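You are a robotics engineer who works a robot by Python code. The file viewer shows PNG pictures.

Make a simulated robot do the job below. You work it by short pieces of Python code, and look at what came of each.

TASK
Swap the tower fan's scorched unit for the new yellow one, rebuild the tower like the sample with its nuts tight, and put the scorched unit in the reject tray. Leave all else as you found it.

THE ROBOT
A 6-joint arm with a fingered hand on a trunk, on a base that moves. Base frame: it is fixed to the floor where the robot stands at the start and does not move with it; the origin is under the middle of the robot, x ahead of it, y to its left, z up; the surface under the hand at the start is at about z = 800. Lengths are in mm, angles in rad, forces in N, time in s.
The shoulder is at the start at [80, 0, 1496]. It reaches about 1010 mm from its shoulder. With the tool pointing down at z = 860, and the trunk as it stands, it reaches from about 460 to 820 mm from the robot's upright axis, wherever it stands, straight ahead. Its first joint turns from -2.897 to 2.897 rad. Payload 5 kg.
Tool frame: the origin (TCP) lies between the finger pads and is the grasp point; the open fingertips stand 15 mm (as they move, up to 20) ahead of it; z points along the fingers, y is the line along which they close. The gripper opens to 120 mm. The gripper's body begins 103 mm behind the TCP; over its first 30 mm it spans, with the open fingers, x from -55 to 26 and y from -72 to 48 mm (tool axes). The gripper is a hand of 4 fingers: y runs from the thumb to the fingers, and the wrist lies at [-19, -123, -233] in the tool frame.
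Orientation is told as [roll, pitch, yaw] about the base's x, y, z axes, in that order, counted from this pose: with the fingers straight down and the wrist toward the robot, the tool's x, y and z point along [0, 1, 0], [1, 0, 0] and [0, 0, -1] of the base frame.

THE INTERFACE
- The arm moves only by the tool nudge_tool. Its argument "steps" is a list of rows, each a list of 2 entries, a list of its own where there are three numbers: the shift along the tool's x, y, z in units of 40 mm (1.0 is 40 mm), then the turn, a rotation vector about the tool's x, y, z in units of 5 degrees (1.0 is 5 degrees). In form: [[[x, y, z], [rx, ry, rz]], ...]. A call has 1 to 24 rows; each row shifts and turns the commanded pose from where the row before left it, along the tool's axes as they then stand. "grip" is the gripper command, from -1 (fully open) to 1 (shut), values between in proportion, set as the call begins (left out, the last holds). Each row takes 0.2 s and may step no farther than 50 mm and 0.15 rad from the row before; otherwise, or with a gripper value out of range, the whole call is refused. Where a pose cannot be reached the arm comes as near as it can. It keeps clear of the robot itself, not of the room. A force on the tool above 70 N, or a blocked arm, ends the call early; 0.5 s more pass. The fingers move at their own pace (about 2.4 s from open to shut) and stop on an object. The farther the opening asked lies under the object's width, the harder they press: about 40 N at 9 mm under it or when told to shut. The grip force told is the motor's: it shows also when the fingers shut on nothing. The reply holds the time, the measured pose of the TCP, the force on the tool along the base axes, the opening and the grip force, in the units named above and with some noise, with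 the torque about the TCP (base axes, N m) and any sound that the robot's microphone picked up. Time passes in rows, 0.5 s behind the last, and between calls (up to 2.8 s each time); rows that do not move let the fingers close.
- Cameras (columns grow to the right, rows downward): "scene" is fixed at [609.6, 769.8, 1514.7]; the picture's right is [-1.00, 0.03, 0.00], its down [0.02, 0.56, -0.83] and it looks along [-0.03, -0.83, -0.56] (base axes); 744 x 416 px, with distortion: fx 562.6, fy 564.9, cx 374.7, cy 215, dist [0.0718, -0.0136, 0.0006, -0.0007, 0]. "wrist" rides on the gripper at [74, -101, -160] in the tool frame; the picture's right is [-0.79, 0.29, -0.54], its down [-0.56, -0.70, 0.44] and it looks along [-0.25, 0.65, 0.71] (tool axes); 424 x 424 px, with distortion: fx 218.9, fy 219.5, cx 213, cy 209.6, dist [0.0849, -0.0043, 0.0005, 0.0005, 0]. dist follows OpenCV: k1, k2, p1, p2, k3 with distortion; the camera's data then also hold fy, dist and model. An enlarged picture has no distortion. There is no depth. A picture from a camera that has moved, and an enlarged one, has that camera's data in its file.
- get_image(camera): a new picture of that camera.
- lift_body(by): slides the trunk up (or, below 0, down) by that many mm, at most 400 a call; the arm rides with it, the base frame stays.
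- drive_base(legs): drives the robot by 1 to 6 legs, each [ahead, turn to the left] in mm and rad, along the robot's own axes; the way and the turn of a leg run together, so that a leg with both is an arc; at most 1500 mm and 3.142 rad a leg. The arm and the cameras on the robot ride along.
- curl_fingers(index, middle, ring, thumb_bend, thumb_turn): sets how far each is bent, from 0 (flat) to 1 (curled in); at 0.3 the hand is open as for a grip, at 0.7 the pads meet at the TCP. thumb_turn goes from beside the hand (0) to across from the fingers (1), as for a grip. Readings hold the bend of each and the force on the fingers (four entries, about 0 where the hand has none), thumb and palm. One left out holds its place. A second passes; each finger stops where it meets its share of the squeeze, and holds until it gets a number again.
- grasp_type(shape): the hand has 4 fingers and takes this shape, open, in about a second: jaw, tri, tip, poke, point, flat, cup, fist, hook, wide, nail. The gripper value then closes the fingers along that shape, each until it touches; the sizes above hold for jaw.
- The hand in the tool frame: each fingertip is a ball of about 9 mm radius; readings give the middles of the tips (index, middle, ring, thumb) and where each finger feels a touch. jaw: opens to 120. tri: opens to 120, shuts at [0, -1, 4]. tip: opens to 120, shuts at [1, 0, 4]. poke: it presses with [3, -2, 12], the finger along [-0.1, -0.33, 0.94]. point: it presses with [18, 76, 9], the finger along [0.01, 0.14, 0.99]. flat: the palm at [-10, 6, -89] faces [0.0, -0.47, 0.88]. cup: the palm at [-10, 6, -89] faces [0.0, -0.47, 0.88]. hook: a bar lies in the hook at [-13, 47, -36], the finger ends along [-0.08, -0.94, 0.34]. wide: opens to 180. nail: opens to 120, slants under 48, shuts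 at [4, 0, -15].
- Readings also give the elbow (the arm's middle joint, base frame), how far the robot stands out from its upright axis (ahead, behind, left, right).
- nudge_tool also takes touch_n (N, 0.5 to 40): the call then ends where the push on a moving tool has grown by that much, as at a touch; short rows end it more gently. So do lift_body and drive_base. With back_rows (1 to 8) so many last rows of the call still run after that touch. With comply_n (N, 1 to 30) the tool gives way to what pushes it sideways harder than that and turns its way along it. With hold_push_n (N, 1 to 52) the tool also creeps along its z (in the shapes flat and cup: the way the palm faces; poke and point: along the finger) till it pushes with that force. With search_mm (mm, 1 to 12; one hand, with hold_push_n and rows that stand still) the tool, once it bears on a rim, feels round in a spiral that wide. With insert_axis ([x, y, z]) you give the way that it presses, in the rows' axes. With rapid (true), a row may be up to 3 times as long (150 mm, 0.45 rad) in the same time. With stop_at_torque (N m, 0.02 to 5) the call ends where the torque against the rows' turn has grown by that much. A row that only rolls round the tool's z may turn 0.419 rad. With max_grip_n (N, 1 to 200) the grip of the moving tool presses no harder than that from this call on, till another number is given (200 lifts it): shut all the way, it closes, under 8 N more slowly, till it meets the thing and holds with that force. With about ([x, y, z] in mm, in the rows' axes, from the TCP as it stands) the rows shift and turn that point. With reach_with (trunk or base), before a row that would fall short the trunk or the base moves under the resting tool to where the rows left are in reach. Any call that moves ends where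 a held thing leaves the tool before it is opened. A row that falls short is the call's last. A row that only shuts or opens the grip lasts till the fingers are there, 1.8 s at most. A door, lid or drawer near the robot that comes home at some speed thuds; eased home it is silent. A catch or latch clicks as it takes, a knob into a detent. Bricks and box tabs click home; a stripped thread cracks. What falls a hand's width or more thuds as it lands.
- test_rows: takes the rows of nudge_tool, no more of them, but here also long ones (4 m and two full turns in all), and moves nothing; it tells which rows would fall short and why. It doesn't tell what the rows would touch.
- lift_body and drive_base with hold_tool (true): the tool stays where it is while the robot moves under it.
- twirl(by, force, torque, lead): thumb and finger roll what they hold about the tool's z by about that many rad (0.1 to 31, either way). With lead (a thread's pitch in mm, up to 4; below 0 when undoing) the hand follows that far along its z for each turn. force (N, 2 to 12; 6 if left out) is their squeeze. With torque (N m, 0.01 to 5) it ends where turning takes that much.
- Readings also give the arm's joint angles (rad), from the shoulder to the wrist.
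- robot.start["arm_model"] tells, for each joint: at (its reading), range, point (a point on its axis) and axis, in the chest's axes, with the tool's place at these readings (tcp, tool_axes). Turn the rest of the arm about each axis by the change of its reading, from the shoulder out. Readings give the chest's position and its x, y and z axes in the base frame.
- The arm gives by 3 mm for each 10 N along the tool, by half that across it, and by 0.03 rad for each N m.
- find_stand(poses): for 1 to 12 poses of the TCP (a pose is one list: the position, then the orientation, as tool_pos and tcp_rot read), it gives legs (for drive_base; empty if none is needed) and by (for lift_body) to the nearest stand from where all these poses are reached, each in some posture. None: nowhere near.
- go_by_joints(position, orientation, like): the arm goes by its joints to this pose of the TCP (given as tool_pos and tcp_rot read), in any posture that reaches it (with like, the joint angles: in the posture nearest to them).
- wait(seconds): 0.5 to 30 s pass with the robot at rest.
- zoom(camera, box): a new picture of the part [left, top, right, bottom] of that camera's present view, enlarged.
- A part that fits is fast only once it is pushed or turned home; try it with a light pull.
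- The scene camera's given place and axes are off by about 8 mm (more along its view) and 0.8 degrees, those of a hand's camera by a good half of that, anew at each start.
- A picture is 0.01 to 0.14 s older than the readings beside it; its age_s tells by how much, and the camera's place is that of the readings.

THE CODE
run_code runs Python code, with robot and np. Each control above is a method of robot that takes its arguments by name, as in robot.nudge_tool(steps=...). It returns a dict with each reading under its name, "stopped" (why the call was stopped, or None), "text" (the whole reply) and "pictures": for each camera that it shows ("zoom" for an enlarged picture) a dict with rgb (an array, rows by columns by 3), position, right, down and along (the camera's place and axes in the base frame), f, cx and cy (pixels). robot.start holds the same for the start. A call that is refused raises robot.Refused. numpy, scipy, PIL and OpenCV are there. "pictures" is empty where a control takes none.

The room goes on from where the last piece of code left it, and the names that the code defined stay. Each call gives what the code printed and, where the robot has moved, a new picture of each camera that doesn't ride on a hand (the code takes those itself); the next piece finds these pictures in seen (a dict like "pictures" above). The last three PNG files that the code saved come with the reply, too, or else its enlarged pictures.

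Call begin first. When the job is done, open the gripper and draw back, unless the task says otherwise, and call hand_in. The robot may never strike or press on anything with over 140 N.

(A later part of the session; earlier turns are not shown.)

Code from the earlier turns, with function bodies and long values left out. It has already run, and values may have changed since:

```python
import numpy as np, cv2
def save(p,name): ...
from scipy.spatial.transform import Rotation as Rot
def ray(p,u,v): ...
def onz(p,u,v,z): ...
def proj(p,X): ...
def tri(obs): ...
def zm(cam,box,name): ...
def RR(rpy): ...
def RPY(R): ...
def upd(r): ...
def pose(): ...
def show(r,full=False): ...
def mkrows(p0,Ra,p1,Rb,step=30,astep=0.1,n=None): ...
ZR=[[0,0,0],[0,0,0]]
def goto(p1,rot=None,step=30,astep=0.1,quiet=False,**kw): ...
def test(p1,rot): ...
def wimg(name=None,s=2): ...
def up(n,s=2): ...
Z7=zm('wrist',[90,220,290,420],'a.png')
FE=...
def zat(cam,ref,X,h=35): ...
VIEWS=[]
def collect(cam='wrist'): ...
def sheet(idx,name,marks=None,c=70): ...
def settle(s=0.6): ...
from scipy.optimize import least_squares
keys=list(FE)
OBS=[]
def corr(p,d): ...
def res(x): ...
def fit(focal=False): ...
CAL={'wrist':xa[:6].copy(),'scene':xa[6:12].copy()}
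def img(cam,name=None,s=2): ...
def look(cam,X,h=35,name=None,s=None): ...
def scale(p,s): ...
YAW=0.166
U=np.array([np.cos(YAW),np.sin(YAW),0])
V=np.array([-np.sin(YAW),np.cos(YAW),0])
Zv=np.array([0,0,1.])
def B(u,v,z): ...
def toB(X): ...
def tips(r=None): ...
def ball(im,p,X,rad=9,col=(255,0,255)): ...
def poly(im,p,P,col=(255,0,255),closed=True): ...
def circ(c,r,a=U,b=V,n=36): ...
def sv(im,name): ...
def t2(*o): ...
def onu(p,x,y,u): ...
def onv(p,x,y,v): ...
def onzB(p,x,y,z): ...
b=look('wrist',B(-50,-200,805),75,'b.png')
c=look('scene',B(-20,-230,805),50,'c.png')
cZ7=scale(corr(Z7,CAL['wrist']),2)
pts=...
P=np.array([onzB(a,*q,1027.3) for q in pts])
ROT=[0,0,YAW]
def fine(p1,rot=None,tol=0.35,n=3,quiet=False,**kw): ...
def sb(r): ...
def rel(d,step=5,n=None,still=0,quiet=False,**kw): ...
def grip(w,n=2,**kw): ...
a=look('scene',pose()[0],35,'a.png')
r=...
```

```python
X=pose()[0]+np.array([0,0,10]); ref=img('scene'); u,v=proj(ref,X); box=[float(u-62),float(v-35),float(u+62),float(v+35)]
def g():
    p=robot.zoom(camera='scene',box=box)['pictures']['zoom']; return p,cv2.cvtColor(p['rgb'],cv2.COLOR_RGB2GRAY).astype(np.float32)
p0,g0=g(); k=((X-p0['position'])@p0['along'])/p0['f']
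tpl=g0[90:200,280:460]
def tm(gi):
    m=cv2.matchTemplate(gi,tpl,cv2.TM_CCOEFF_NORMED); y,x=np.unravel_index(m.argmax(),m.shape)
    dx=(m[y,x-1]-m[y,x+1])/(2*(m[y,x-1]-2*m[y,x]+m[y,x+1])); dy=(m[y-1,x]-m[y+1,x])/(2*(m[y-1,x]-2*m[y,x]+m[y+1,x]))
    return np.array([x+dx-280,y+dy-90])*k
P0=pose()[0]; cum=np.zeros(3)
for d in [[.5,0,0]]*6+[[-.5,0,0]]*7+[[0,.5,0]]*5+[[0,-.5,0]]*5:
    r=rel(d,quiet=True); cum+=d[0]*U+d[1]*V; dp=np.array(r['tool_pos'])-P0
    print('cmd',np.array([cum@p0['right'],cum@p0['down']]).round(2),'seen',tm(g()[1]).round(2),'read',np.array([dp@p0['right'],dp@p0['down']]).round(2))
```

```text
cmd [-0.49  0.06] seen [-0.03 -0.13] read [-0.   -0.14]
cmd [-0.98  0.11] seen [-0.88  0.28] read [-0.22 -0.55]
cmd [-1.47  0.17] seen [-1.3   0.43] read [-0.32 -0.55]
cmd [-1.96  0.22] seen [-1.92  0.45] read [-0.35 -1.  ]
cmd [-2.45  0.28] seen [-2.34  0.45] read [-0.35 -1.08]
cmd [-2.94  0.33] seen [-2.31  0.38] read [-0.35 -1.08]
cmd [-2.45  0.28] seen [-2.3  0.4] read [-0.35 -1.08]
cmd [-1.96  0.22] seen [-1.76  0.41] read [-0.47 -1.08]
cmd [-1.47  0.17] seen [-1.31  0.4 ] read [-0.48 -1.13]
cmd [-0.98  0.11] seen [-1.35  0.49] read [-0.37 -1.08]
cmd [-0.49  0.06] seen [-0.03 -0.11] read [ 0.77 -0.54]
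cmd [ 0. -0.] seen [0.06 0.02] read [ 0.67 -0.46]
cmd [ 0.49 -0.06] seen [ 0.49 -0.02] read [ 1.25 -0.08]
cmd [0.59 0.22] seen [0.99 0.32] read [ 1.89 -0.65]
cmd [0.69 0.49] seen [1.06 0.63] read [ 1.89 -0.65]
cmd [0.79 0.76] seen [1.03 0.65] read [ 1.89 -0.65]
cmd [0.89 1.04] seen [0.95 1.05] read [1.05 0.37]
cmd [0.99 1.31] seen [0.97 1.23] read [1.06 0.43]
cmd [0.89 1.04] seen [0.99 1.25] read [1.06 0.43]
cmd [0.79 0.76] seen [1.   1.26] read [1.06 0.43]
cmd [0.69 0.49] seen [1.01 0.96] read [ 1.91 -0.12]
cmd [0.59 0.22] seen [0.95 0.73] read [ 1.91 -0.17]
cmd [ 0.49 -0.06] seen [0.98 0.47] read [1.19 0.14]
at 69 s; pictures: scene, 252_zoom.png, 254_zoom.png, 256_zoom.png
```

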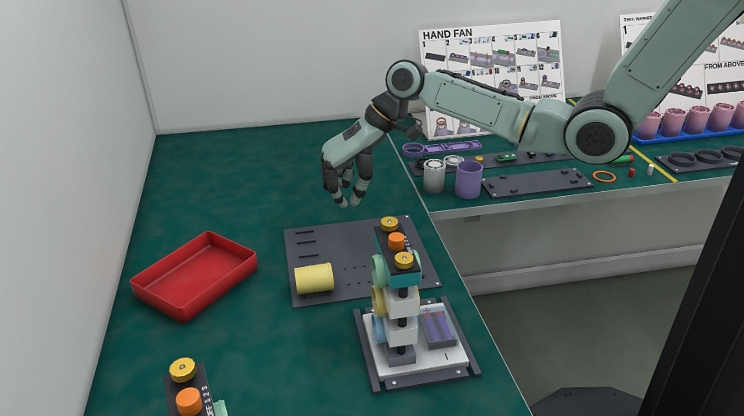

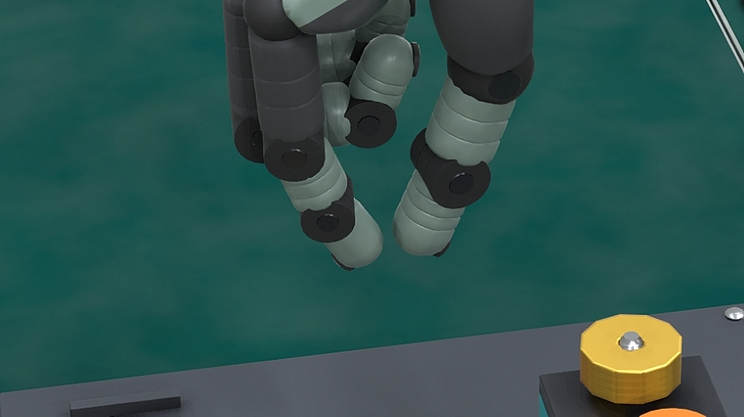

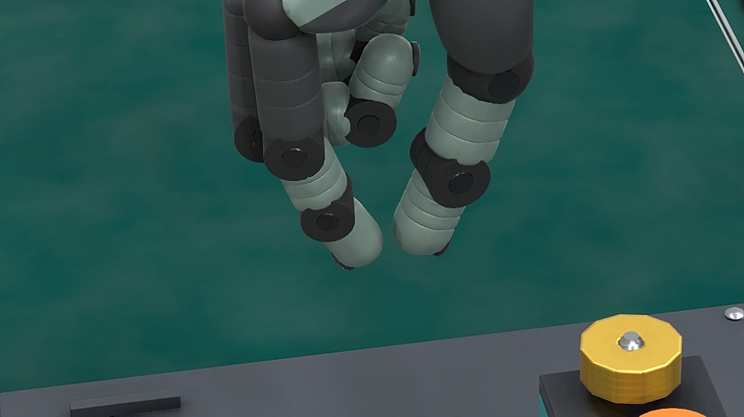

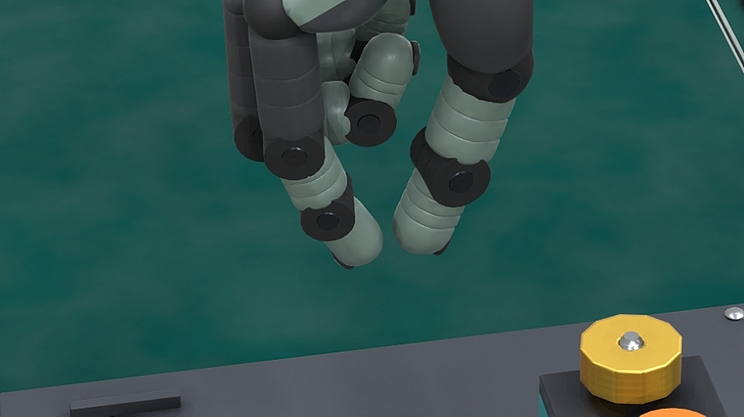

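```python
CMD={'p':pose()[0],'R':pose()[1],'H':[]}
def apply_rows(rows):
    for s,t in rows:
        CMD['p']=CMD['p']+CMD['R']@(np.array(s)*40); CMD['R']=CMD['R']@Rot.from_rotvec(np.array(t)*np.radians(5)).as_matrix()
def resid():
    p,R=pose(); d=p-CMD['p']; return np.array([d@U,d@V,d[2]]), Rot.from_matrix(R@CMD['R'].T).as_rotvec()
def note():
    p,R=pose(); CMD['H'].append([CMD['p'].copy(),CMD['R'].copy(),p,R])
def refit(last=30,pr=True):
    H=CMD['H'][-last:]; c=np.mean([h[0] for h in H],0)
    def f(x):
        Q=Rot.from_rotvec(x[3:]).as_matrix()
        return np.concatenate([np.r_[(Q@(h[0]-c)+c+x[:3]-h[2])/0.9,Rot.from_matrix(Q@h[1]@h[3].T).as_rotvec()/0.004] for h in H])
    s=least_squares(f,np.zeros(6)); x=s.x; Q=Rot.from_rotvec(x[3:]).as_matrix()
    for h in CMD['H']: h[0]=Q@(h[0]-c)+c+x[:3]; h[1]=Q@h[1]
    CMD['p']=Q@(CMD['p']-c)+c+x[:3]; CMD['R']=Q@CMD['R']
    if pr: print('refit',len(H),x.round(4),'rms',(s.fun.reshape(-1,6)*[.9,.9,.9,.004,.004,.004]).std(0).round(4))
def resync():
    CMD['p'],CMD['R']=pose(); CMD['H']=[]; note()
def sb(r):
    F=np.array(r.get('mean force',r['ft_force']));T=np.array(r['wrist_torque']); e=resid()
    extra=[l for l in r['text'].split('\n') if any(w in l for w in('sound','heard','click','thud','crack'))]
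    print('t',r['time_s'],'cmd',toB(CMD['p']).round(1),'err',e[0].round(1),e[1].round(3),'F',np.array([F@U,F@V,F[2]]).round(1),'T',np.array([T@U,T@V,T[2]]).round(2),'w',r['width'],'gf',r['finger_force'],'STOP '+r['stopped'] if r['stopped'] else '',*extra)
def mv(p1,rot=None,step=30,astep=0.1,still=0,quiet=False,free=True,n=None,**kw):
    p1=np.array(p1,float); Rb=CMD['R'] if rot is None else (RR(rot) if np.ndim(rot)==1 else rot)
    rows=mkrows(CMD['p'],CMD['R'],p1,Rb,step,astep,n)+[ZR]*still
    for i in range(0,len(rows),24):
        part=rows[i:i+24]; p0=CMD['p'].copy(); Ra=CMD['R'].copy()
        r=upd(robot.nudge_tool(steps=part,**kw)); apply_rows(part)
        if r['stopped']:
            d=CMD['p']-p0; L=d@d
            if L>1e-6:
                s=np.clip((pose()[0]-p0)@d/L,0,1); CMD['p']=p0+s*d
                CMD['R']=Ra@Rot.from_rotvec(s*Rot.from_matrix(Ra.T@CMD['R']).as_rotvec()).as_matrix()
            CMD['H']=CMD['H'][-3:]; break
    if free and not r['stopped']: note()
    if not quiet: sb(r)
    return r
def rel(d,step=5,**kw): return mv(CMD['p']+d[0]*U+d[1]*V+d[2]*Zv,step=step,**kw)
for P in[(20,-280,940),(-20,-250,980),(10,-220,1020),(40,-200,1060),(10,-150,1090),(30,-90,1100),(0,-60,1090),(20,-20,1090),(0,30,1090),(0,-46,1080)]:
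    mv(B(*P),ROT,still=2)
refit()
```

```text
t 70.1 cmd [  20. -280.  940.] err [-0.1  0.7  1. ] [0.001 0.002 0.004] F [-0.2  0.1  0.3] T [ 0.01 -0.    0.04] w 5.3 gf 0.1 
t 71.3 cmd [ -20. -250.  980.] err [-1.2 -2.3  0.9] [0.001 0.    0.004] F [-0.2  0.3  0.3] T [ 0.01 -0.02  0.03] w 5.3 gf 0.0 
t 72.3 cmd [  10. -220. 1020.] err [ 0.3 -0.2  2.1] [0.001 0.002 0.004] F [0.3 0.2 0.7] T [ 0.    0.02 -0.01] w 5.3 gf 0.0 
t 73.3 cmd [  40. -200. 1060.] err [ 0.7 -1.1  1.8] [0.003 0.002 0.004] F [0.3 0.5 0. ] T [-0.   -0.01  0.01] w 5.3 gf 0.1 
t 74.6 cmd [  10. -150. 1090.] err [-0.6 -0.6 -0.2] [0.001 0.002 0.004] F [-0.3  0.3  0. ] T [ 0.01 -0.02  0.04] w 5.3 gf 0.1 
t 75.9 cmd [  30.  -90. 1100.] err [ 0.3 -1.   0.8] [0.001 0.002 0.004] F [ 0.  -0.1 -0.1] T [ 0.04 -0.02 -0.02] w 5.3 gf 0.1 
t 77.2 cmd [  -0.  -60. 1090.] err [-0.2 -1.2  0.4] [0.001 0.002 0.004] F [-0.3  0.1  0.2] T [-0.   -0.03  0.02] w 5.3 gf 0.0 
t 78.2 cmd [  20.  -20. 1090.] err [ 0.4 -0.7  1.5] [0.001 0.002 0.004] F [0.6 0.2 0.2] T [ 0.01  0.02 -0.02] w 5.3 gf 0.1 
t 79.2 cmd [  -0.   30. 1090.] err [-1.  -1.2  1.8] [0.001 0.002 0.004] F [-0.6  0.3 -0.1] T [0.   0.   0.01] w 5.3 gf 0.0 
t 80.5 cmd [   0.  -46. 1080.] err [-1.2 -1.1 -0. ] [0.003 0.002 0.006] F [-0.1 -0.3 -0.1] T [-0.03 -0.04 -0.03] w 5.3 gf 0.0 
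refit 10 [-0.1107 -0.9086  1.01    0.0008  0.0022  0.0039] rms [0.6134 0.7089 0.7785 0.0008 0.0006 0.0006]
at 80 s; pictures: scene
```

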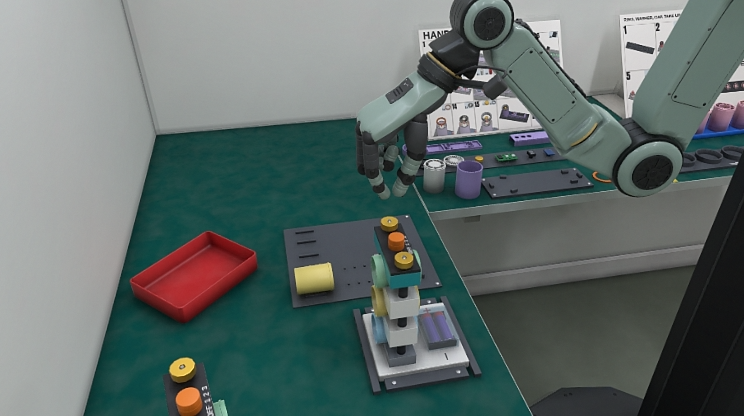

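```python
def mount():
    r=upd(robot.wait(seconds=0.5)); q=robot.get_image(camera='wrist')['pictures']['wrist']; p,R=pose()
    return R.T@(q['position']-p), R.T@np.array([q['right'],q['down'],q['along']]).T
Ms=[]
for P in[(0,-46,1075),(3,-40,1068),(-3,-50,1062),(0,-46,1055)]:
    mv(B(*P),ROT,still=1); Ms.append(mount()); print(Ms[-1][0].round(2),Ms[-1][1].round(4).ravel())
r=rel([0,0,-20],step=1,touch_n=2,free=False); print(r['touch'] if 'touch' in r else None, r['finger forces'],[toB(t).round(1) for t in tips()])
r=settle(); sb(r); print(r.get('touch'),r['finger forces'])
a=look('scene',B(0,-46,1030),35,'a.png'); b=look('wrist',B(0,-46,1030),45,'b.png')
```

```text
t 81.0 cmd [   0.  -46. 1075.] err [0.6 0.1 0. ] [ 0.004  0.004 -0.003] F [-0.4 -0.1  0.2] T [-0.03 -0.01 -0.01] w 5.3 gf 0.0 
[  75.09 -101.85 -159.72] [-0.7877 -0.5615 -0.2535  0.2895 -0.7005  0.6523 -0.5439  0.4404  0.7143]
t 82.1 cmd [   3.  -40. 1068.] err [ 1.1 -0.   0.8] [ 0.003  0.001 -0.005] F [-0.7  0.8  0.2] T [-0.   -0.01 -0.02] w 5.3 gf 0.0 
[  75.27 -103.55 -160.42] [-0.7875 -0.5617 -0.2537  0.2895 -0.7004  0.6525 -0.5441  0.4404  0.7142]
t 83.5 cmd [  -3.  -50. 1062.] err [0.9 0.6 1.3] [ 0.005  0.002 -0.003] F [-0.9  0.1  0.4] T [-0.03 -0.   -0.01] w 5.3 gf 0.1 
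[  72.99 -102.09 -158.94] [-0.7886 -0.5605 -0.2531  0.2889 -0.7009  0.6522 -0.5429  0.4411  0.7146]
t 84.7 cmd [   0.  -46. 1055.] err [ 0.9  0.6 -2.1] [ 0.003 -0.004 -0.002] F [-0.6 -0.5  0.5] T [0.03 0.   0.  ] w 5.3 gf 0.2 
[  73.89 -101.79 -162.97] [-0.7887 -0.5608 -0.252   0.2897 -0.7004  0.6523 -0.5424  0.4415  0.7148]
t 89.2 cmd [   0.   -46.  1040.2] err [-0.1  1.   0. ] [ 0.003 -0.006 -0.002] F [ 0.4 -0.3  0.2] T [ 0.02 -0.02 -0.02] w 5.5 gf 0.1 STOP stopped in row 18: the force on the tool changed by as much as was asked; the commanded pose now lies on the row's line, as far along as the tool got
[[4.6, 13.1, 14.7], None, None, None] [0.7, 0.0, 0.0, 0.0, 0.0, 0.1] [array([  10.4,  -42.3, 1035.9]), array([  -4.5,  -55.5, 1096.7]), array([  -8.4,  -77.7, 1105.1]), array([ -11.9,  -44.8, 1037.3])]
t 89.8 cmd [   0.   -46.  1040.2] err [ 0.8  0.3 -0.2] [ 0.004 -0.007 -0.002] F [0.4 0.3 1.7] T [ 0.01 -0.03  0.01] w 1.4 gf 0.1 
[[4.8, 13.2, 16.6], None, None, None] [1.8, 0.0, 0.0, 0.0, 0.1, 0.0]
at 90 s; pictures: scene, a.png, b.png
```

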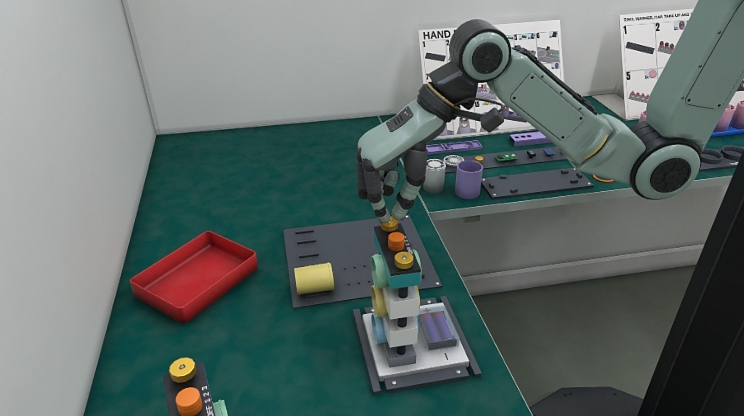

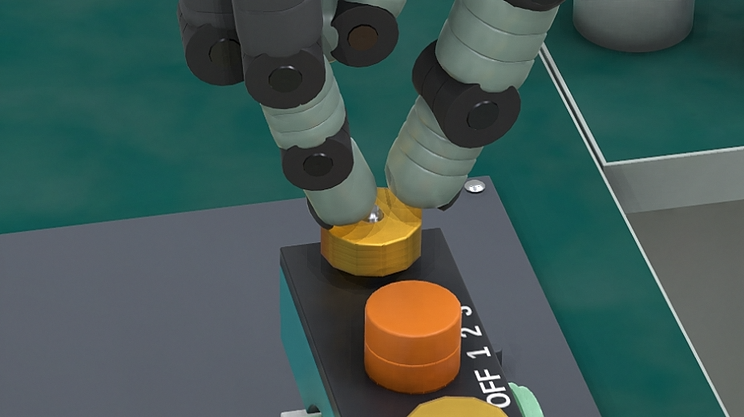

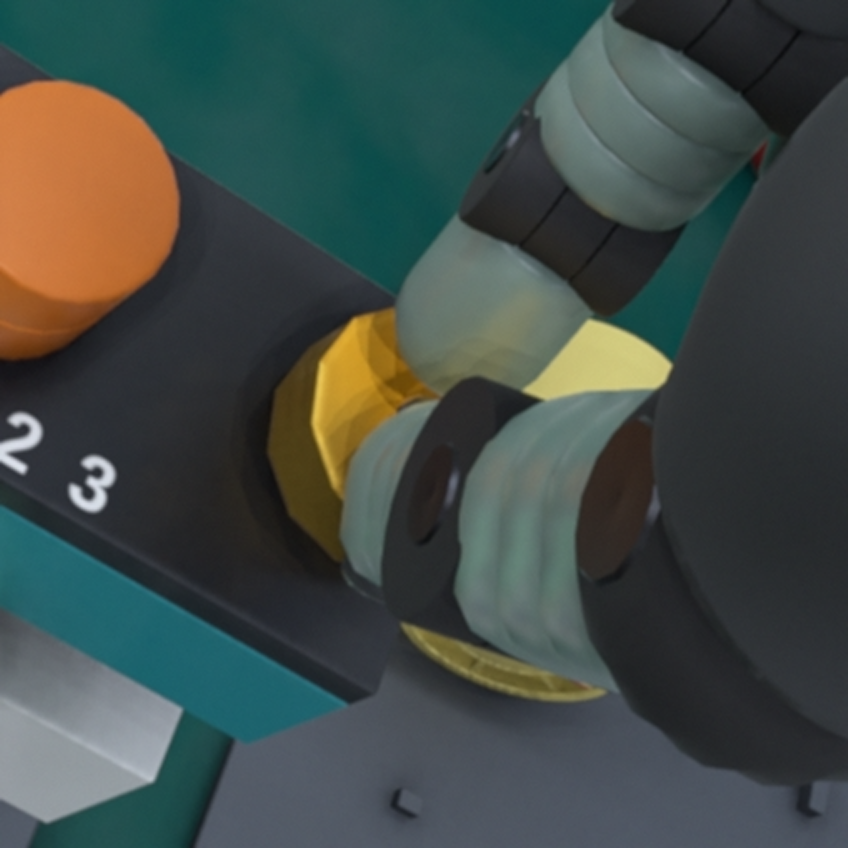

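```python
rel([0,0,40],step=10)
i0=len(VIEWS)
for P,rot in[((60,-90,1070),[0,0,YAW]),((50,-30,1065),[0,0,YAW+0.5]),((50,10,1070),[0,0,YAW-0.1]),((40,-130,1050),[0,0,YAW+0.5]),((70,70,1075),[0,0,YAW+0.9])]:
    mv(B(*P),rot,still=3); collect()
sheet(range(i0,i0+5),'a.png')
```

```text
t 91.1 cmd [   0.   -46.  1080.2] err [-0.7 -0.4 -1.4] [ 0.003 -0.005 -0.003] F [0.3 0.  0.2] T [-0.07 -0.01 -0.01] w 5.7 gf 0.0 
t 92.5 cmd [  60.  -90. 1070.] err [ 0.2 -0.5  0.1] [ 0.003 -0.005 -0.003] F [ 0.8 -0.5  0.2] T [0.03 0.01 0.02] w 5.7 gf 0.0 
t 94.4 cmd [  50.  -30. 1065.] err [-0.2 -1.2 -1.2] [ 0.001 -0.003 -0.008] F [-0.2  0.4  0.2] T [ 0.02  0.02 -0.02] w 5.7 gf 0.0 
t 96.3 cmd [  50.   10. 1070.] err [ 1.2 -0.   0. ] [ 0.005 -0.006 -0.002] F [ 0.3  0.1 -0.1] T [-0.    0.03 -0.03] w 5.7 gf 0.1 
t 98.2 cmd [  40. -130. 1050.] err [ 0.6  0.1 -0.5] [-0.002 -0.009 -0.004] F [-0.  -0.2  0.1] T [ 0.02 -0.    0.  ] w 5.7 gf 0.1 
t 100.3 cmd [  70.   70. 1075.] err [-2.9 -0.6  0.7] [ 0.003 -0.001 -0.007] F [0.4 0.5 0.2] T [ 0.   -0.04 -0.03] w 5.7 gf 0.1
at 100 s; pictures: scene, a.png
```

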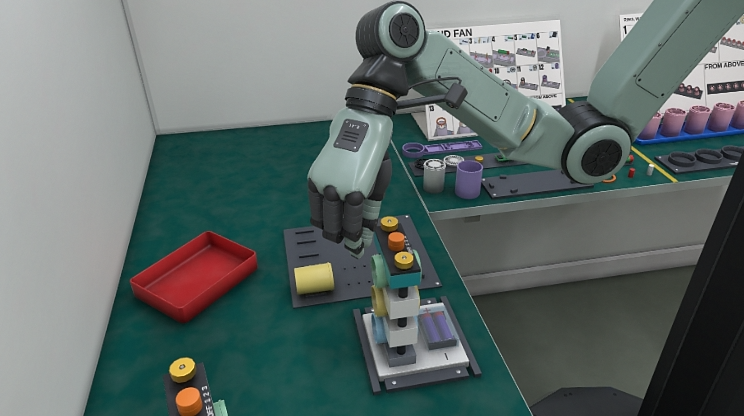

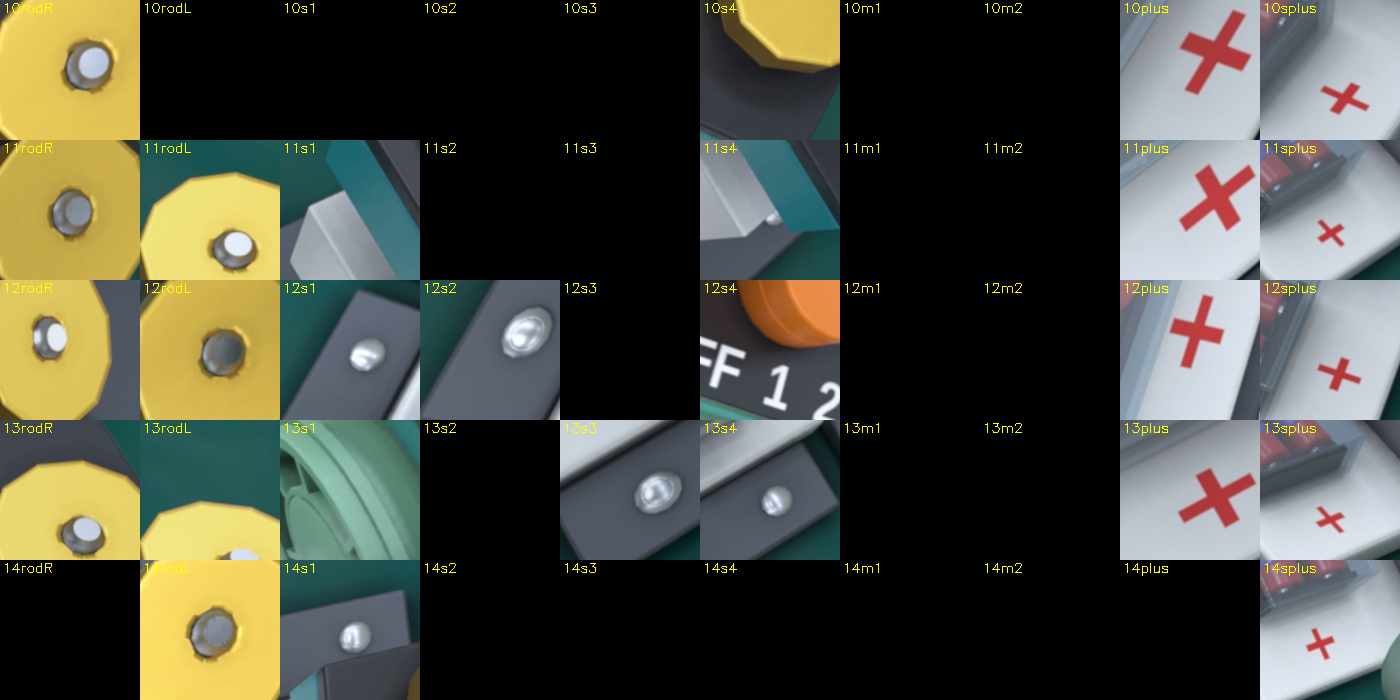

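```python
picks2={10:dict(rodR=(93.5,62),plus=(1215,53),splus=(1344.5,98.5)),
11:dict(rodR=(77.5,211),rodL=(237.5,244),plus=(1217,198),splus=(1331,233)),
12:dict(rodR=(56.5,337.5),rodL=(229,352),s1=(367.5,354.5),s2=(527.5,332),plus=(1197,331.5),splus=(1339,374)),
13:dict(rodR=(86.5,529),s3=(658,492.5),s4=(777,500.5),plus=(1217,498),splus=(1329.5,519.5)),
14:dict(rodL=(218.5,629),s1=(355,637),splus=(1320,644))}
for i,d in picks2.items():
    for k,(x,y) in d.items():
        z=VIEWS[i][1][k]; u,v=proj(z,FE[k])
        OBS.append((VIEWS[i][0],z,k,u+(x-140*keys.index(k))-69.5,v+(y-140*(i%5))-69.5,i))
def fit(zp=None):
    vids=sorted(set(o[5] for o in OBS if o[0]=='wrist')); nF=len(keys)
    def res(x):
        out=[]
        for cam,z,k,u,v,i in OBS:
            d=x[:6] if cam=='wrist' else x[6:12]
            if cam=='wrist': j=vids.index(i); d=d+x[14+3*nF+6*j:20+3*nF+6*j]
            q=corr(z,d); X=x[14+3*keys.index(k):17+3*keys.index(k)]
            out+=list((proj(q,X)-[u,v])/0.8)
        out+=list(x[:3]/[4,4,7])+list(x[3:6]/0.008)+list(x[6:9]/[8,8,12])+list(x[9:12]/0.014)+list(x[12:14]/0.02)
        out+=list((x[14+3*nF:].reshape(-1,6)/[.7,.7,.7,.0015,.0015,.0015]).ravel())
        if zp: out+=[(x[16]-zp)/0.6]
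        return np.array(out)
    x0=np.r_[np.zeros(14),np.concatenate([FE[k] for k in keys]),np.zeros(6*len(vids))]
    sol=least_squares(res,x0,x_scale='jac'); x=sol.x
    sd=np.sqrt(np.diag(np.linalg.inv(sol.jac.T@sol.jac)))
    print('cost',sol.cost); print(x[:12].round(4).tolist()); print(sd[:12].round(4).tolist())
    for j,k in enumerate(keys): print(k,toB(x[14+3*j:17+3*j]).round(1),sd[14+3*j:17+3*j].round(1))
    print(x[14+3*nF:].reshape(-1,6).std(0).round(4))
    return x
xa=fit(); xb=fit(1027.7)
```

```text
cost 28.446264016479745
[0.8194, -3.2918, -12.7117, 0.0056, 0.0046, -0.0009, 0.4951, -5.3034, -2.2475, -0.0002, 0.0006, 0.002]
[1.0211, 0.8484, 1.33, 0.0013, 0.0014, 0.0014, 1.5387, 2.1079, 2.4395, 0.0018, 0.0017, 0.0017]
rodR [  -0.2  -46.9 1029.3] [0.6 0.6 1.6]
rodL [  -0.6   45.2 1029.3] [0.6 0.6 1.6]
s1 [ 19.1  81.3 812.4] [0.7 0.7 1.7]
s2 [-86.1  80.9 812.8] [0.7 0.7 1.7]
s3 [-85.5 -83.2 812.7] [0.7 0.7 1.6]
s4 [ 19.6 -82.8 812.8] [0.7 0.7 1.7]
m1 [-117.3 -134.4  807.8] [0.8 0.7 1.6]
m2 [-116.5 -368.   808.4] [1.  1.3 2.1]
plus [-73.5 -55.2 819.2] [0.7 0.7 1.6]
splus [219.2 162.5 818. ] [1.  0.9 1.9]
[0.4779 0.5668 0.365  0.001  0.0006 0.0007]
cost 28.88088028165461
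[0.0702, -2.7313, -11.7011, 0.0057, 0.0046, -0.001, 0.5731, -4.0656, -1.5031, -0.0002, 0.0005, 0.0019]
[0.63, 0.5986, 0.7704, 0.0013, 0.0014, 0.0014, 1.5365, 1.6374, 2.3049, 0.0018, 0.0017, 0.0017]
rodR [  -0.2  -46.8 1027.9] [0.6 0.6 0.6]
rodL [  -0.5   45.3 1027.9] [0.6 0.6 0.6]
s1 [ 19.1  81.4 811. ] [0.7 0.7 0.8]
s2 [-86.   81.  811.5] [0.7 0.7 0.9]
s3 [-85.4 -83.1 811.4] [0.7 0.7 0.8]
s4 [ 19.7 -82.7 811.5] [0.7 0.7 0.8]
m1 [-117.2 -134.3  806.5] [0.8 0.7 0.8]
m2 [-116.4 -367.9  807.1] [1.  1.3 1.5]
plus [-73.5 -55.1 817.9] [0.7 0.7 0.7]
splus [219.2 162.6 816.7] [1.  0.9 1.2]
[0.4793 0.5751 0.4259 0.0009 0.0007 0.0007]
at 100 s; pictures: none, as the robot has not moved
```

```python
CAL={'wrist':xb[:6].copy(),'scene':xb[6:12].copy()}
for j,k in enumerate(keys): FE[k]=xb[14+3*j:17+3*j].copy()
YAW=0.1695; ROT=[0,0,YAW]
U=np.array([np.cos(YAW),np.sin(YAW),0]); V=np.array([-np.sin(YAW),np.cos(YAW),0])
C0=(FE['rodR']+FE['rodL'])/2; C0[2]=0
def circ(c,r,a=None,b=None,n=36):
    a=U if a is None else a; b=V if b is None else b
    return [c+r*(np.cos(t)*a+np.sin(t)*b) for t in np.linspace(0,2*np.pi,n,endpoint=False)]
for k in keys: print(k,toB(FE[k]).round(1))
mv(B(0,-46,1075),ROT,still=1); refit(12)
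grip(40)
mv(B(0,-46,1050),ROT,still=1)
r=mv(B(0,-46,1025.7),ROT,step=3,touch_n=3,still=2); print(r['fingertips'])
a=look('scene',B(0,-46,1030),35,'a.png'); b=look('wrist',B(0,-46,1022),45,'b.png')
```

```text
rodR [   0.   -46.  1027.9]
rodL [  -0.    46.  1027.9]
s1 [ 19.8  82.1 811. ]
s2 [-85.4  82.  811.5]
s3 [-85.3 -82.1 811.4]
s4 [ 19.8 -82.1 811.5]
m1 [-117.4 -133.2  806.5]
m2 [-117.3 -366.8  807.1]
plus [-73.3 -54.1 817.9]
splus [220.1 162.5 816.7]
t 102.6 cmd [  -0.  -46. 1075.] err [-0.1 -0.5  1.8] [ 0.004 -0.006 -0.006] F [ 0.3  0.5 -0.4] T [0.04 0.01 0.01] w 5.7 gf 0.0 
refit 10 [ 0.1278 -0.1771 -0.05    0.0029 -0.0034 -0.0036] rms [1.2124 0.594  1.1861 0.0019 0.0033 0.0021]
t 104.0 cmd [   0.   -46.1 1074.8] err [-0.2 -0.4  2.2] [-0.001 -0.003 -0.001] F [ 0.1 -0.1  0.2] T [ 0.01 -0.02  0.  ] w 39.2 gf 0.1 
t 104.6 cmd [  -0.  -46. 1050.] err [-0.2  1.3  0.2] [ 0.003  0.004 -0.004] F [-0.3 -0.7 -0.4] T [-0.    0.03  0.01] w 39.3 gf 0.1 
t 107.0 cmd [  -0.   -46.  1025.7] err [-0.1 -0.4 -0.6] [ 0.004  0.002 -0.004] F [0.1 0.  0.1] T [-0.01  0.01 -0.01] w 39.3 gf 0.1 
[[-0.7, 28.2, 4.3], [-10.4, -4.1, -56.5], [-32.6, -7.9, -65.0], [0.0, -29.5, 2.6]]
at 107 s; pictures: scene, a.png, b.png
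```

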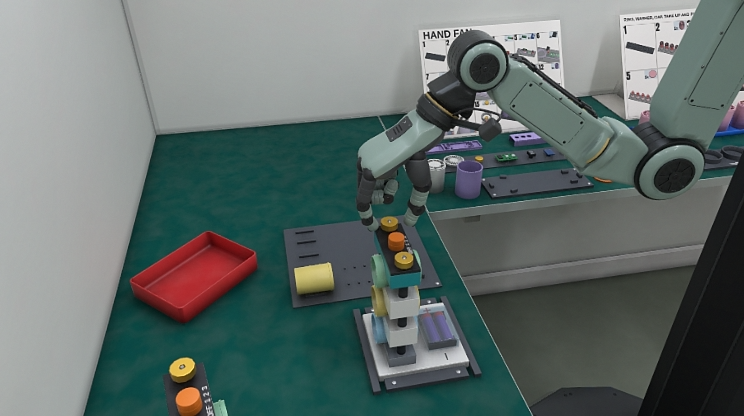

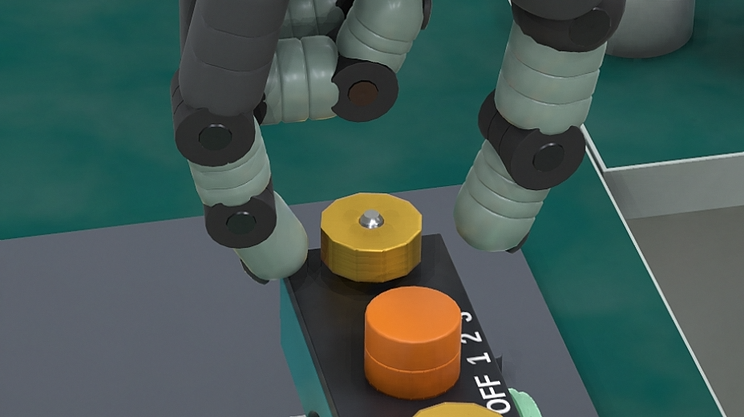

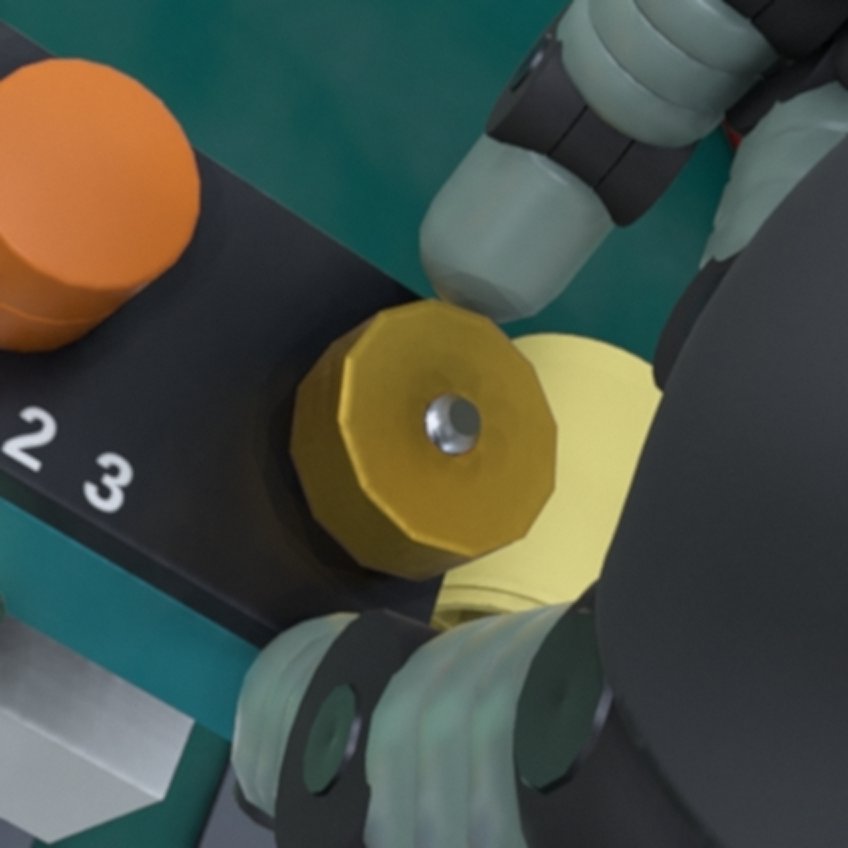

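```python
print(onzB(b,461,416,1027.9),onzB(a,371,216,1027.9))
rel([1.5,0,0],still=1)
r=grip(0,n=6,max_grip_n=6); print(r['text'])
a=look('scene',B(0,-46,1030),35,'a.png'); b=look('wrist',B(0,-46,1022),45,'b.png')
```

```text
[  -0.1  -46.8 1027.9] [   0.3  -45.5 1027.9]
t 107.7 cmd [   1.5  -46.  1025.7] err [-1.  -0.1 -1.4] [ 0.004  0.002 -0.004] F [-0.5  0.3  1.5] T [0.   0.02 0.  ] w 39.3 gf 0.0 
t 110.0 cmd [   1.5  -46.  1025.7] err [-0.8 -0.2 -1.4] [ 0.004  0.002 -0.004] F [ 0.6 -0.6  0.3] T [0.   0.01 0.  ] w 22.7 gf 6.5 
time_s: 110.0
tool_pos: [561.7, 52.3, 1024.3]
tcp_rot: [0.004, 0.001, 0.166]
ft_force: [1.1, -0.8, -0.3]
mean force: [0.72, -0.45, 0.26]
wrist_torque: [0.0, 0.01, 0.0]
width: 22.7
finger_force: 6.5
shape: tip
bend: [0.64, 1.0, 1.0, 0.63, 1.0]
finger forces: [4.3, 0.0, 0.0, 0.0, 3.4, 0.0]
fingertips: [[2.1, 17.4, 4.0], [-10.7, -3.5, -68.7], [-32.4, -5.8, -76.8], [0.1, -17.5, 2.4]]
touch: [[2.2, 15.1, 4.7], -, -, [1.1, -11.7, 2.1]]
joint angles: [-0.033, 0.068, 0.0, 2.122, 0.082, -1.552, -0.106]
elbow: [148.1, 3.9, 1092.1]
joints allow a turn about the tool's z of: [1.396, -1.222]
trunk travel left (down, up): [-775.0, 65.0]
robot x, y, heading: [-0.5, -1.1, -0.0]
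stands out: [617.0, 296.0, 338.0, 338.0]
chest position: [0.0, -0.1, 1495.8]
chest axes: [[1.0, 0.0, -0.0001], [0.0, 1.0, 0.0002], [0.0001, -0.0002, 1.0]]
at 110 s; pictures: scene, a.png, b.png
```

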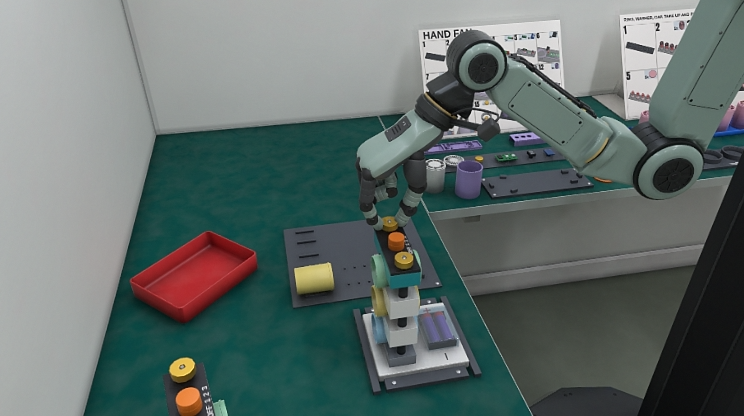

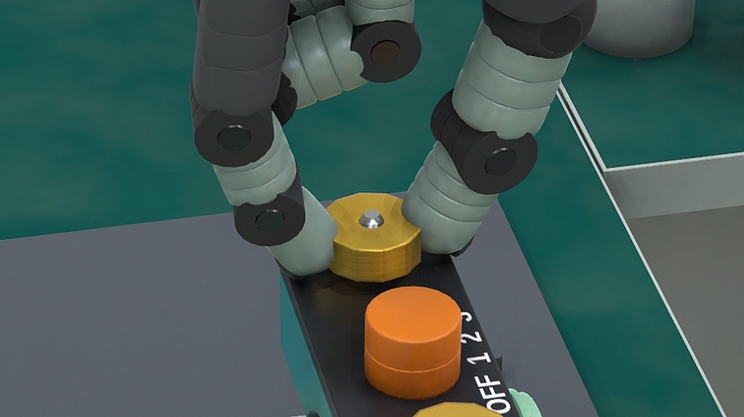

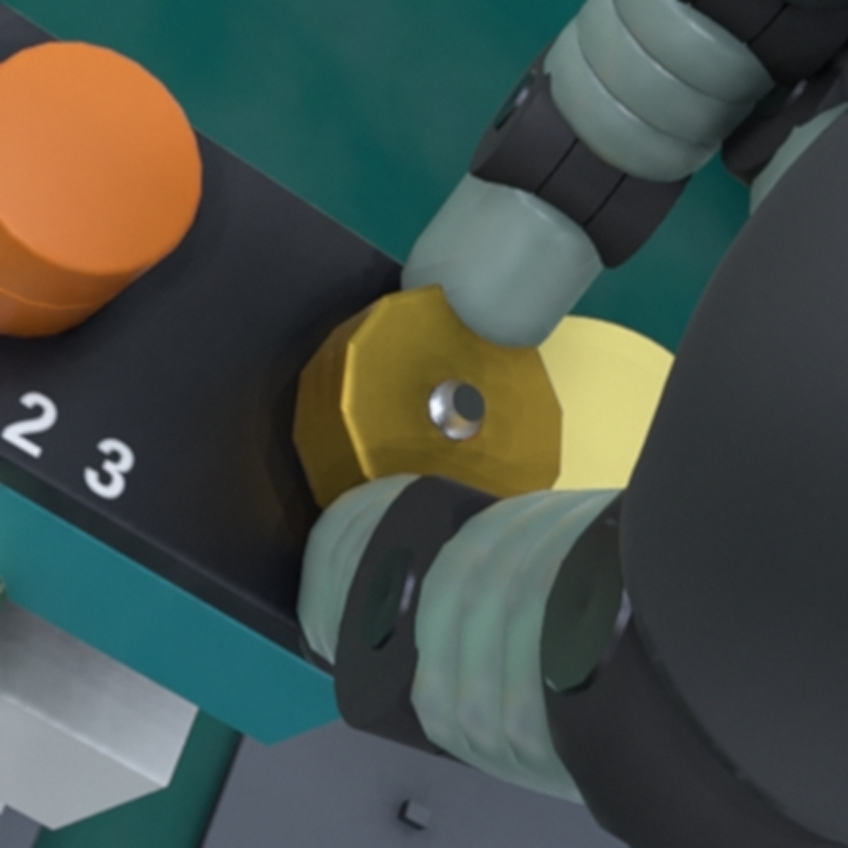

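```python
a0=look('scene',B(0,-46,1030),35)
r=upd(robot.twirl(by=-1.3,force=8)); print(r['text'])
a=look('scene',B(0,-46,1030),35,'a.png'); b=look('wrist',B(0,-46,1022),45,'b.png')
```

```text
time_s: 114.9
tool_pos: [561.5, 52.5, 1024.4]
tcp_rot: [0.004, 0.001, 0.166]
ft_force: [-0.5, -0.3, 0.1]
wrist_torque: [-0.04, -0.01, -0.01]
width: 26.0
finger_force: 0.1
shape: tip
bend: [0.61, 0.95, 0.97, 0.63, 1.0]
finger forces: [0.1, 0.1, 0.1, 0.0, 0.0, 0.0]
fingertips: [[5.2, 21.2, 4.7], [-10.7, -2.8, -60.0], [-32.8, -6.7, -69.7], [-6.7, -20.7, 3.6]]
joint angles: [-0.033, 0.068, 0.0, 2.124, 0.082, -1.552, -0.106]
elbow: [148.1, 3.9, 1092.1]
trunk travel left (down, up): [-775.0, 65.0]
robot x, y, heading: [-0.5, -1.1, -0.0]
stands out: [617.0, 296.0, 338.0, 338.0]
chest position: [0.0, 0.1, 1495.8]
chest axes: [[1.0, 0.0, 0.0], [0.0, 1.0, 0.0], [0.0, 0.0, 1.0]]
fingers rolled: -0.96
strokes: 2
stopped: it turns too hard, or the strokes slip, at about 0.12 N m
at 115 s; pictures: scene, a.png, b.png
```

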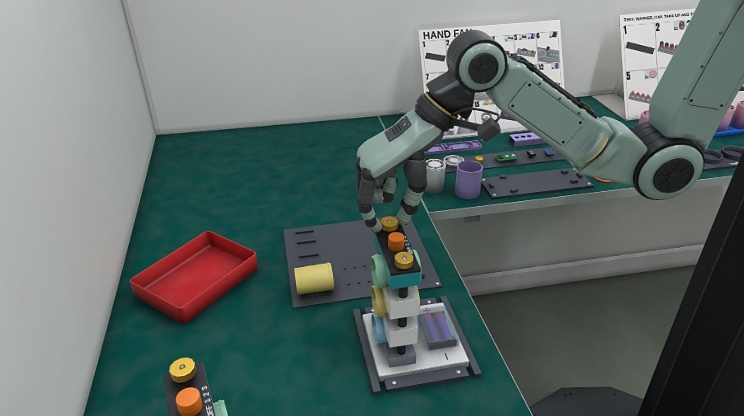

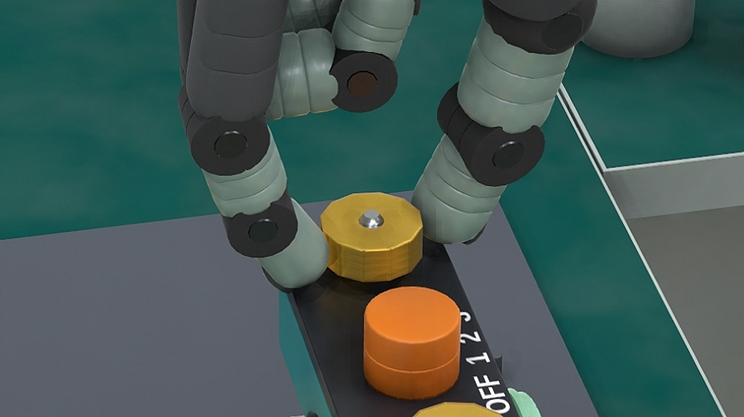

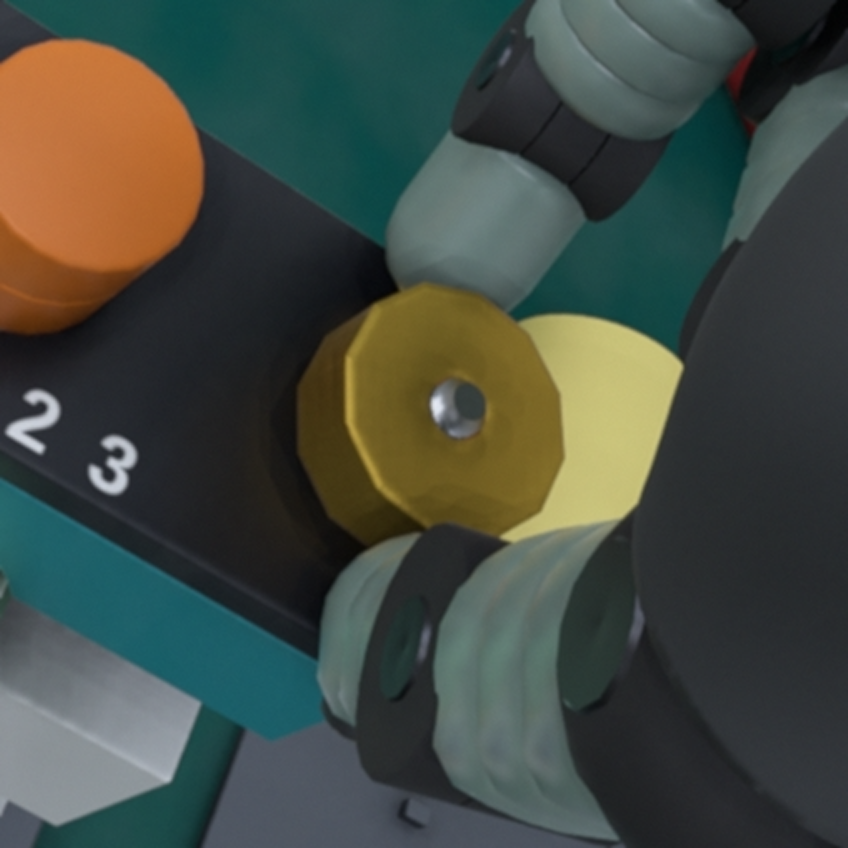

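```python
def nutang(v,z=1025.4,cam='scene',pr=False):
    p=look(cam,B(0,v,z+3),35 if cam=='scene' else 45,s=1)
    # rectify the nut's top face
    g=np.linspace(-18,18,217); uu,vv=np.meshgrid(g,g)
    P=B(0,v,z)+uu[...,None]*U+vv[...,None]*V; X=P-p['position']
    mx=(p['cx']+p['f']*(X@p['right'])/(X@p['along'])).astype(np.float32); my=(p['cy']+p['f']*(X@p['down'])/(X@p['along'])).astype(np.float32)
    return cv2.remap(p['rgb'],mx,my,cv2.INTER_CUBIC)[::-1]
ims=[nutang(-46)]
r=grip(0,n=6,max_grip_n=20); print(r['finger forces'],r['fingertips'])
for i in range(1,9):
    r=mv(CMD['p'],[0,0,YAW+0.05*i],still=2,free=False); ims.append(nutang(-46))
sv(np.vstack([np.hstack(ims[:5]),np.hstack(ims[4:9])]),'a.png')
```

```text
t 116.8 cmd [   1.5  -46.  1025.7] err [-0.7 -0.  -1. ] [ 0.004  0.002 -0.004] F [0.6 0.2 0.6] T [-0.03  0.01  0.02] w 18.6 gf 8.9 
[7.6, 0.0, 0.0, 0.0, 6.8, 0.0] [[2.4, 17.5, 5.0], [-11.3, -3.9, -68.9], [-32.9, -5.9, -77.0], [0.3, -17.2, 3.4]]
t 117.9 cmd [   1.5  -46.  1025.7] err [-1.2 -0.  -1. ] [ 0.003  0.002 -0.002] F [ 1.3 -0.8  0.9] T [ 0.01 -0.   -0.01] w 18.9 gf 9.3 
t 118.6 cmd [   1.5  -46.  1025.7] err [ 0.4 -1.5 -0.3] [ 0.001  0.001 -0.006] F [ 0.9  0.3 -0. ] T [-0.01 -0.03  0.02] w 18.7 gf 8.6 
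t 119.7 cmd [   1.5  -46.  1025.7] err [ 0.8 -1.7 -0.2] [-0.     0.001 -0.001] F [ 0.1 -0.5  0.1] T [-0.03  0.01 -0.06] w 17.8 gf 19.1 
t 120.4 cmd [   1.5  -46.  1025.7] err [ 0.9 -0.9 -0.8] [ 0.004 -0.001 -0.003] F [ 1.7 -2.1 -0.3] T [-0.01 -0.06 -0.13] w 15.6 gf 20.2 
t 121.1 cmd [   1.5  -46.  1025.7] err [ 0.9 -0.5 -0.8] [ 0.003 -0.004 -0.005] F [ 1.5 -2.4 -0.1] T [-0.03 -0.04 -0.11] w 15.0 gf 20.6 
t 121.8 cmd [   1.5  -46.  1025.7] err [ 0.1 -1.3  1.5] [ 0.001 -0.    -0.006] F [ 0.9 -2.9  0.8] T [-0.02 -0.05 -0.07] w 14.9 gf 19.8 
t 122.5 cmd [   1.5  -46.  1025.7] err [ 0.3 -1.5  1.5] [ 0.001 -0.    -0.006] F [ 2.1 -3.2  0.4] T [ 0.05 -0.03 -0.06] w 14.9 gf 20.5 
t 123.2 cmd [   1.5  -46.  1025.7] err [ 0.6 -1.8  1.7] [ 0.001 -0.002 -0.004] F [ 1.7 -3.5 -0.8] T [ 0.   -0.05 -0.08] w 14.9 gf 19.9
at 123 s; pictures: scene, a.png
```

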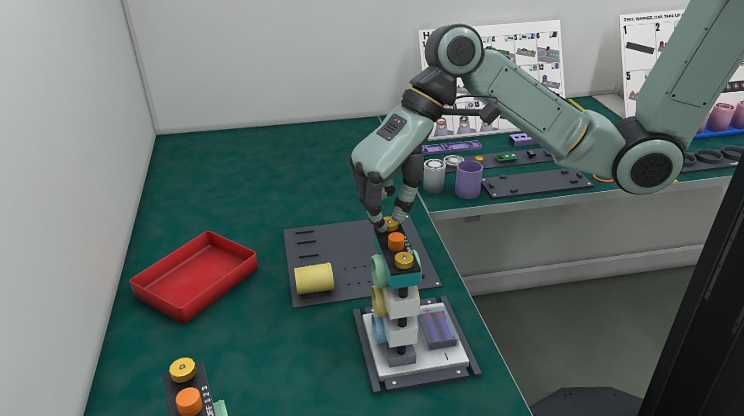

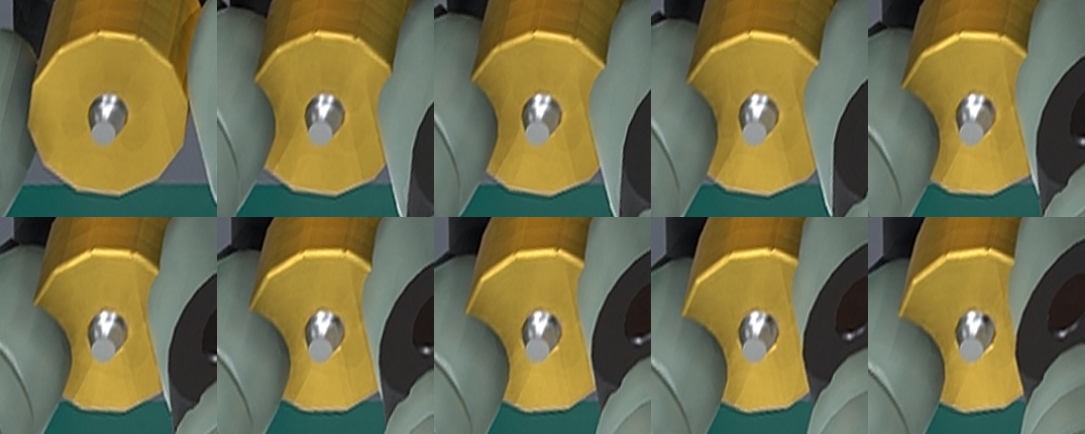

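```python
grip(36,n=4,max_grip_n=8)
mv(B(1.0,-45.5,1025.9),ROT,still=1)
a0=look('scene',B(0,-46,1030),35,'a.png')
r=upd(robot.twirl(by=-6.28,force=6,lead=-1.0)); print(r['text'])
a=look('scene',B(0,-46,1030),35,'b.png'); b=look('wrist',B(0,-46,1022),45,'c.png')
```

```text
t 126.0 cmd [   1.5  -46.  1025.7] err [ 1.7 -1.6 -0.1] [ 0.001 -0.002 -0.004] F [-0.1 -0.3  0.3] T [0.03 0.04 0.01] w 38.4 gf 0.1 
t 127.4 cmd [   1.   -45.5 1025.9] err [ 0.7 -0.8  0.6] [-0.003  0.002 -0.003] F [0.6 0.7 0.2] T [-0.03  0.01  0.01] w 38.4 gf 0.1 
time_s: 206.3
tool_pos: [565.6, 54.0, 1025.9]
tcp_rot: [-0.012, -0.003, 0.917]
ft_force: [-0.2, 0.6, -0.4]
mean force: [-0.15, 0.16, -0.19]
wrist_torque: [0.0, 0.0, 0.02]
width: 33.5
finger_force: 0.1
shape: tip
bend: [0.57, 0.93, 0.95, 0.58, 1.0]
finger forces: [0.0, 0.0, 0.1, 0.0, 0.0, 0.0]
fingertips: [[0.2, 26.9, 5.5], [-11.8, -5.0, -55.9], [-32.2, -8.8, -66.1], [0.0, -28.0, 4.6]]
joint angles: [0.126, 0.206, 0.0, 1.948, 0.553, -1.749, -0.833]
elbow: [200.7, -16.0, 1104.3]
trunk travel left (down, up): [-775.0, 65.0]
robot x, y, heading: [-0.5, -1.1, -0.0]
stands out: [633.0, 296.0, 338.0, 338.0]
chest position: [1.0, 1.2, 1496.3]
chest axes: [[1.0, 0.0, -0.0001], [0.0, 1.0, 0.0], [0.0001, 0.0, 1.0]]
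fingers rolled: -5.096
strokes: 8
at 206 s; pictures: scene, a.png, b.png, c.png
```

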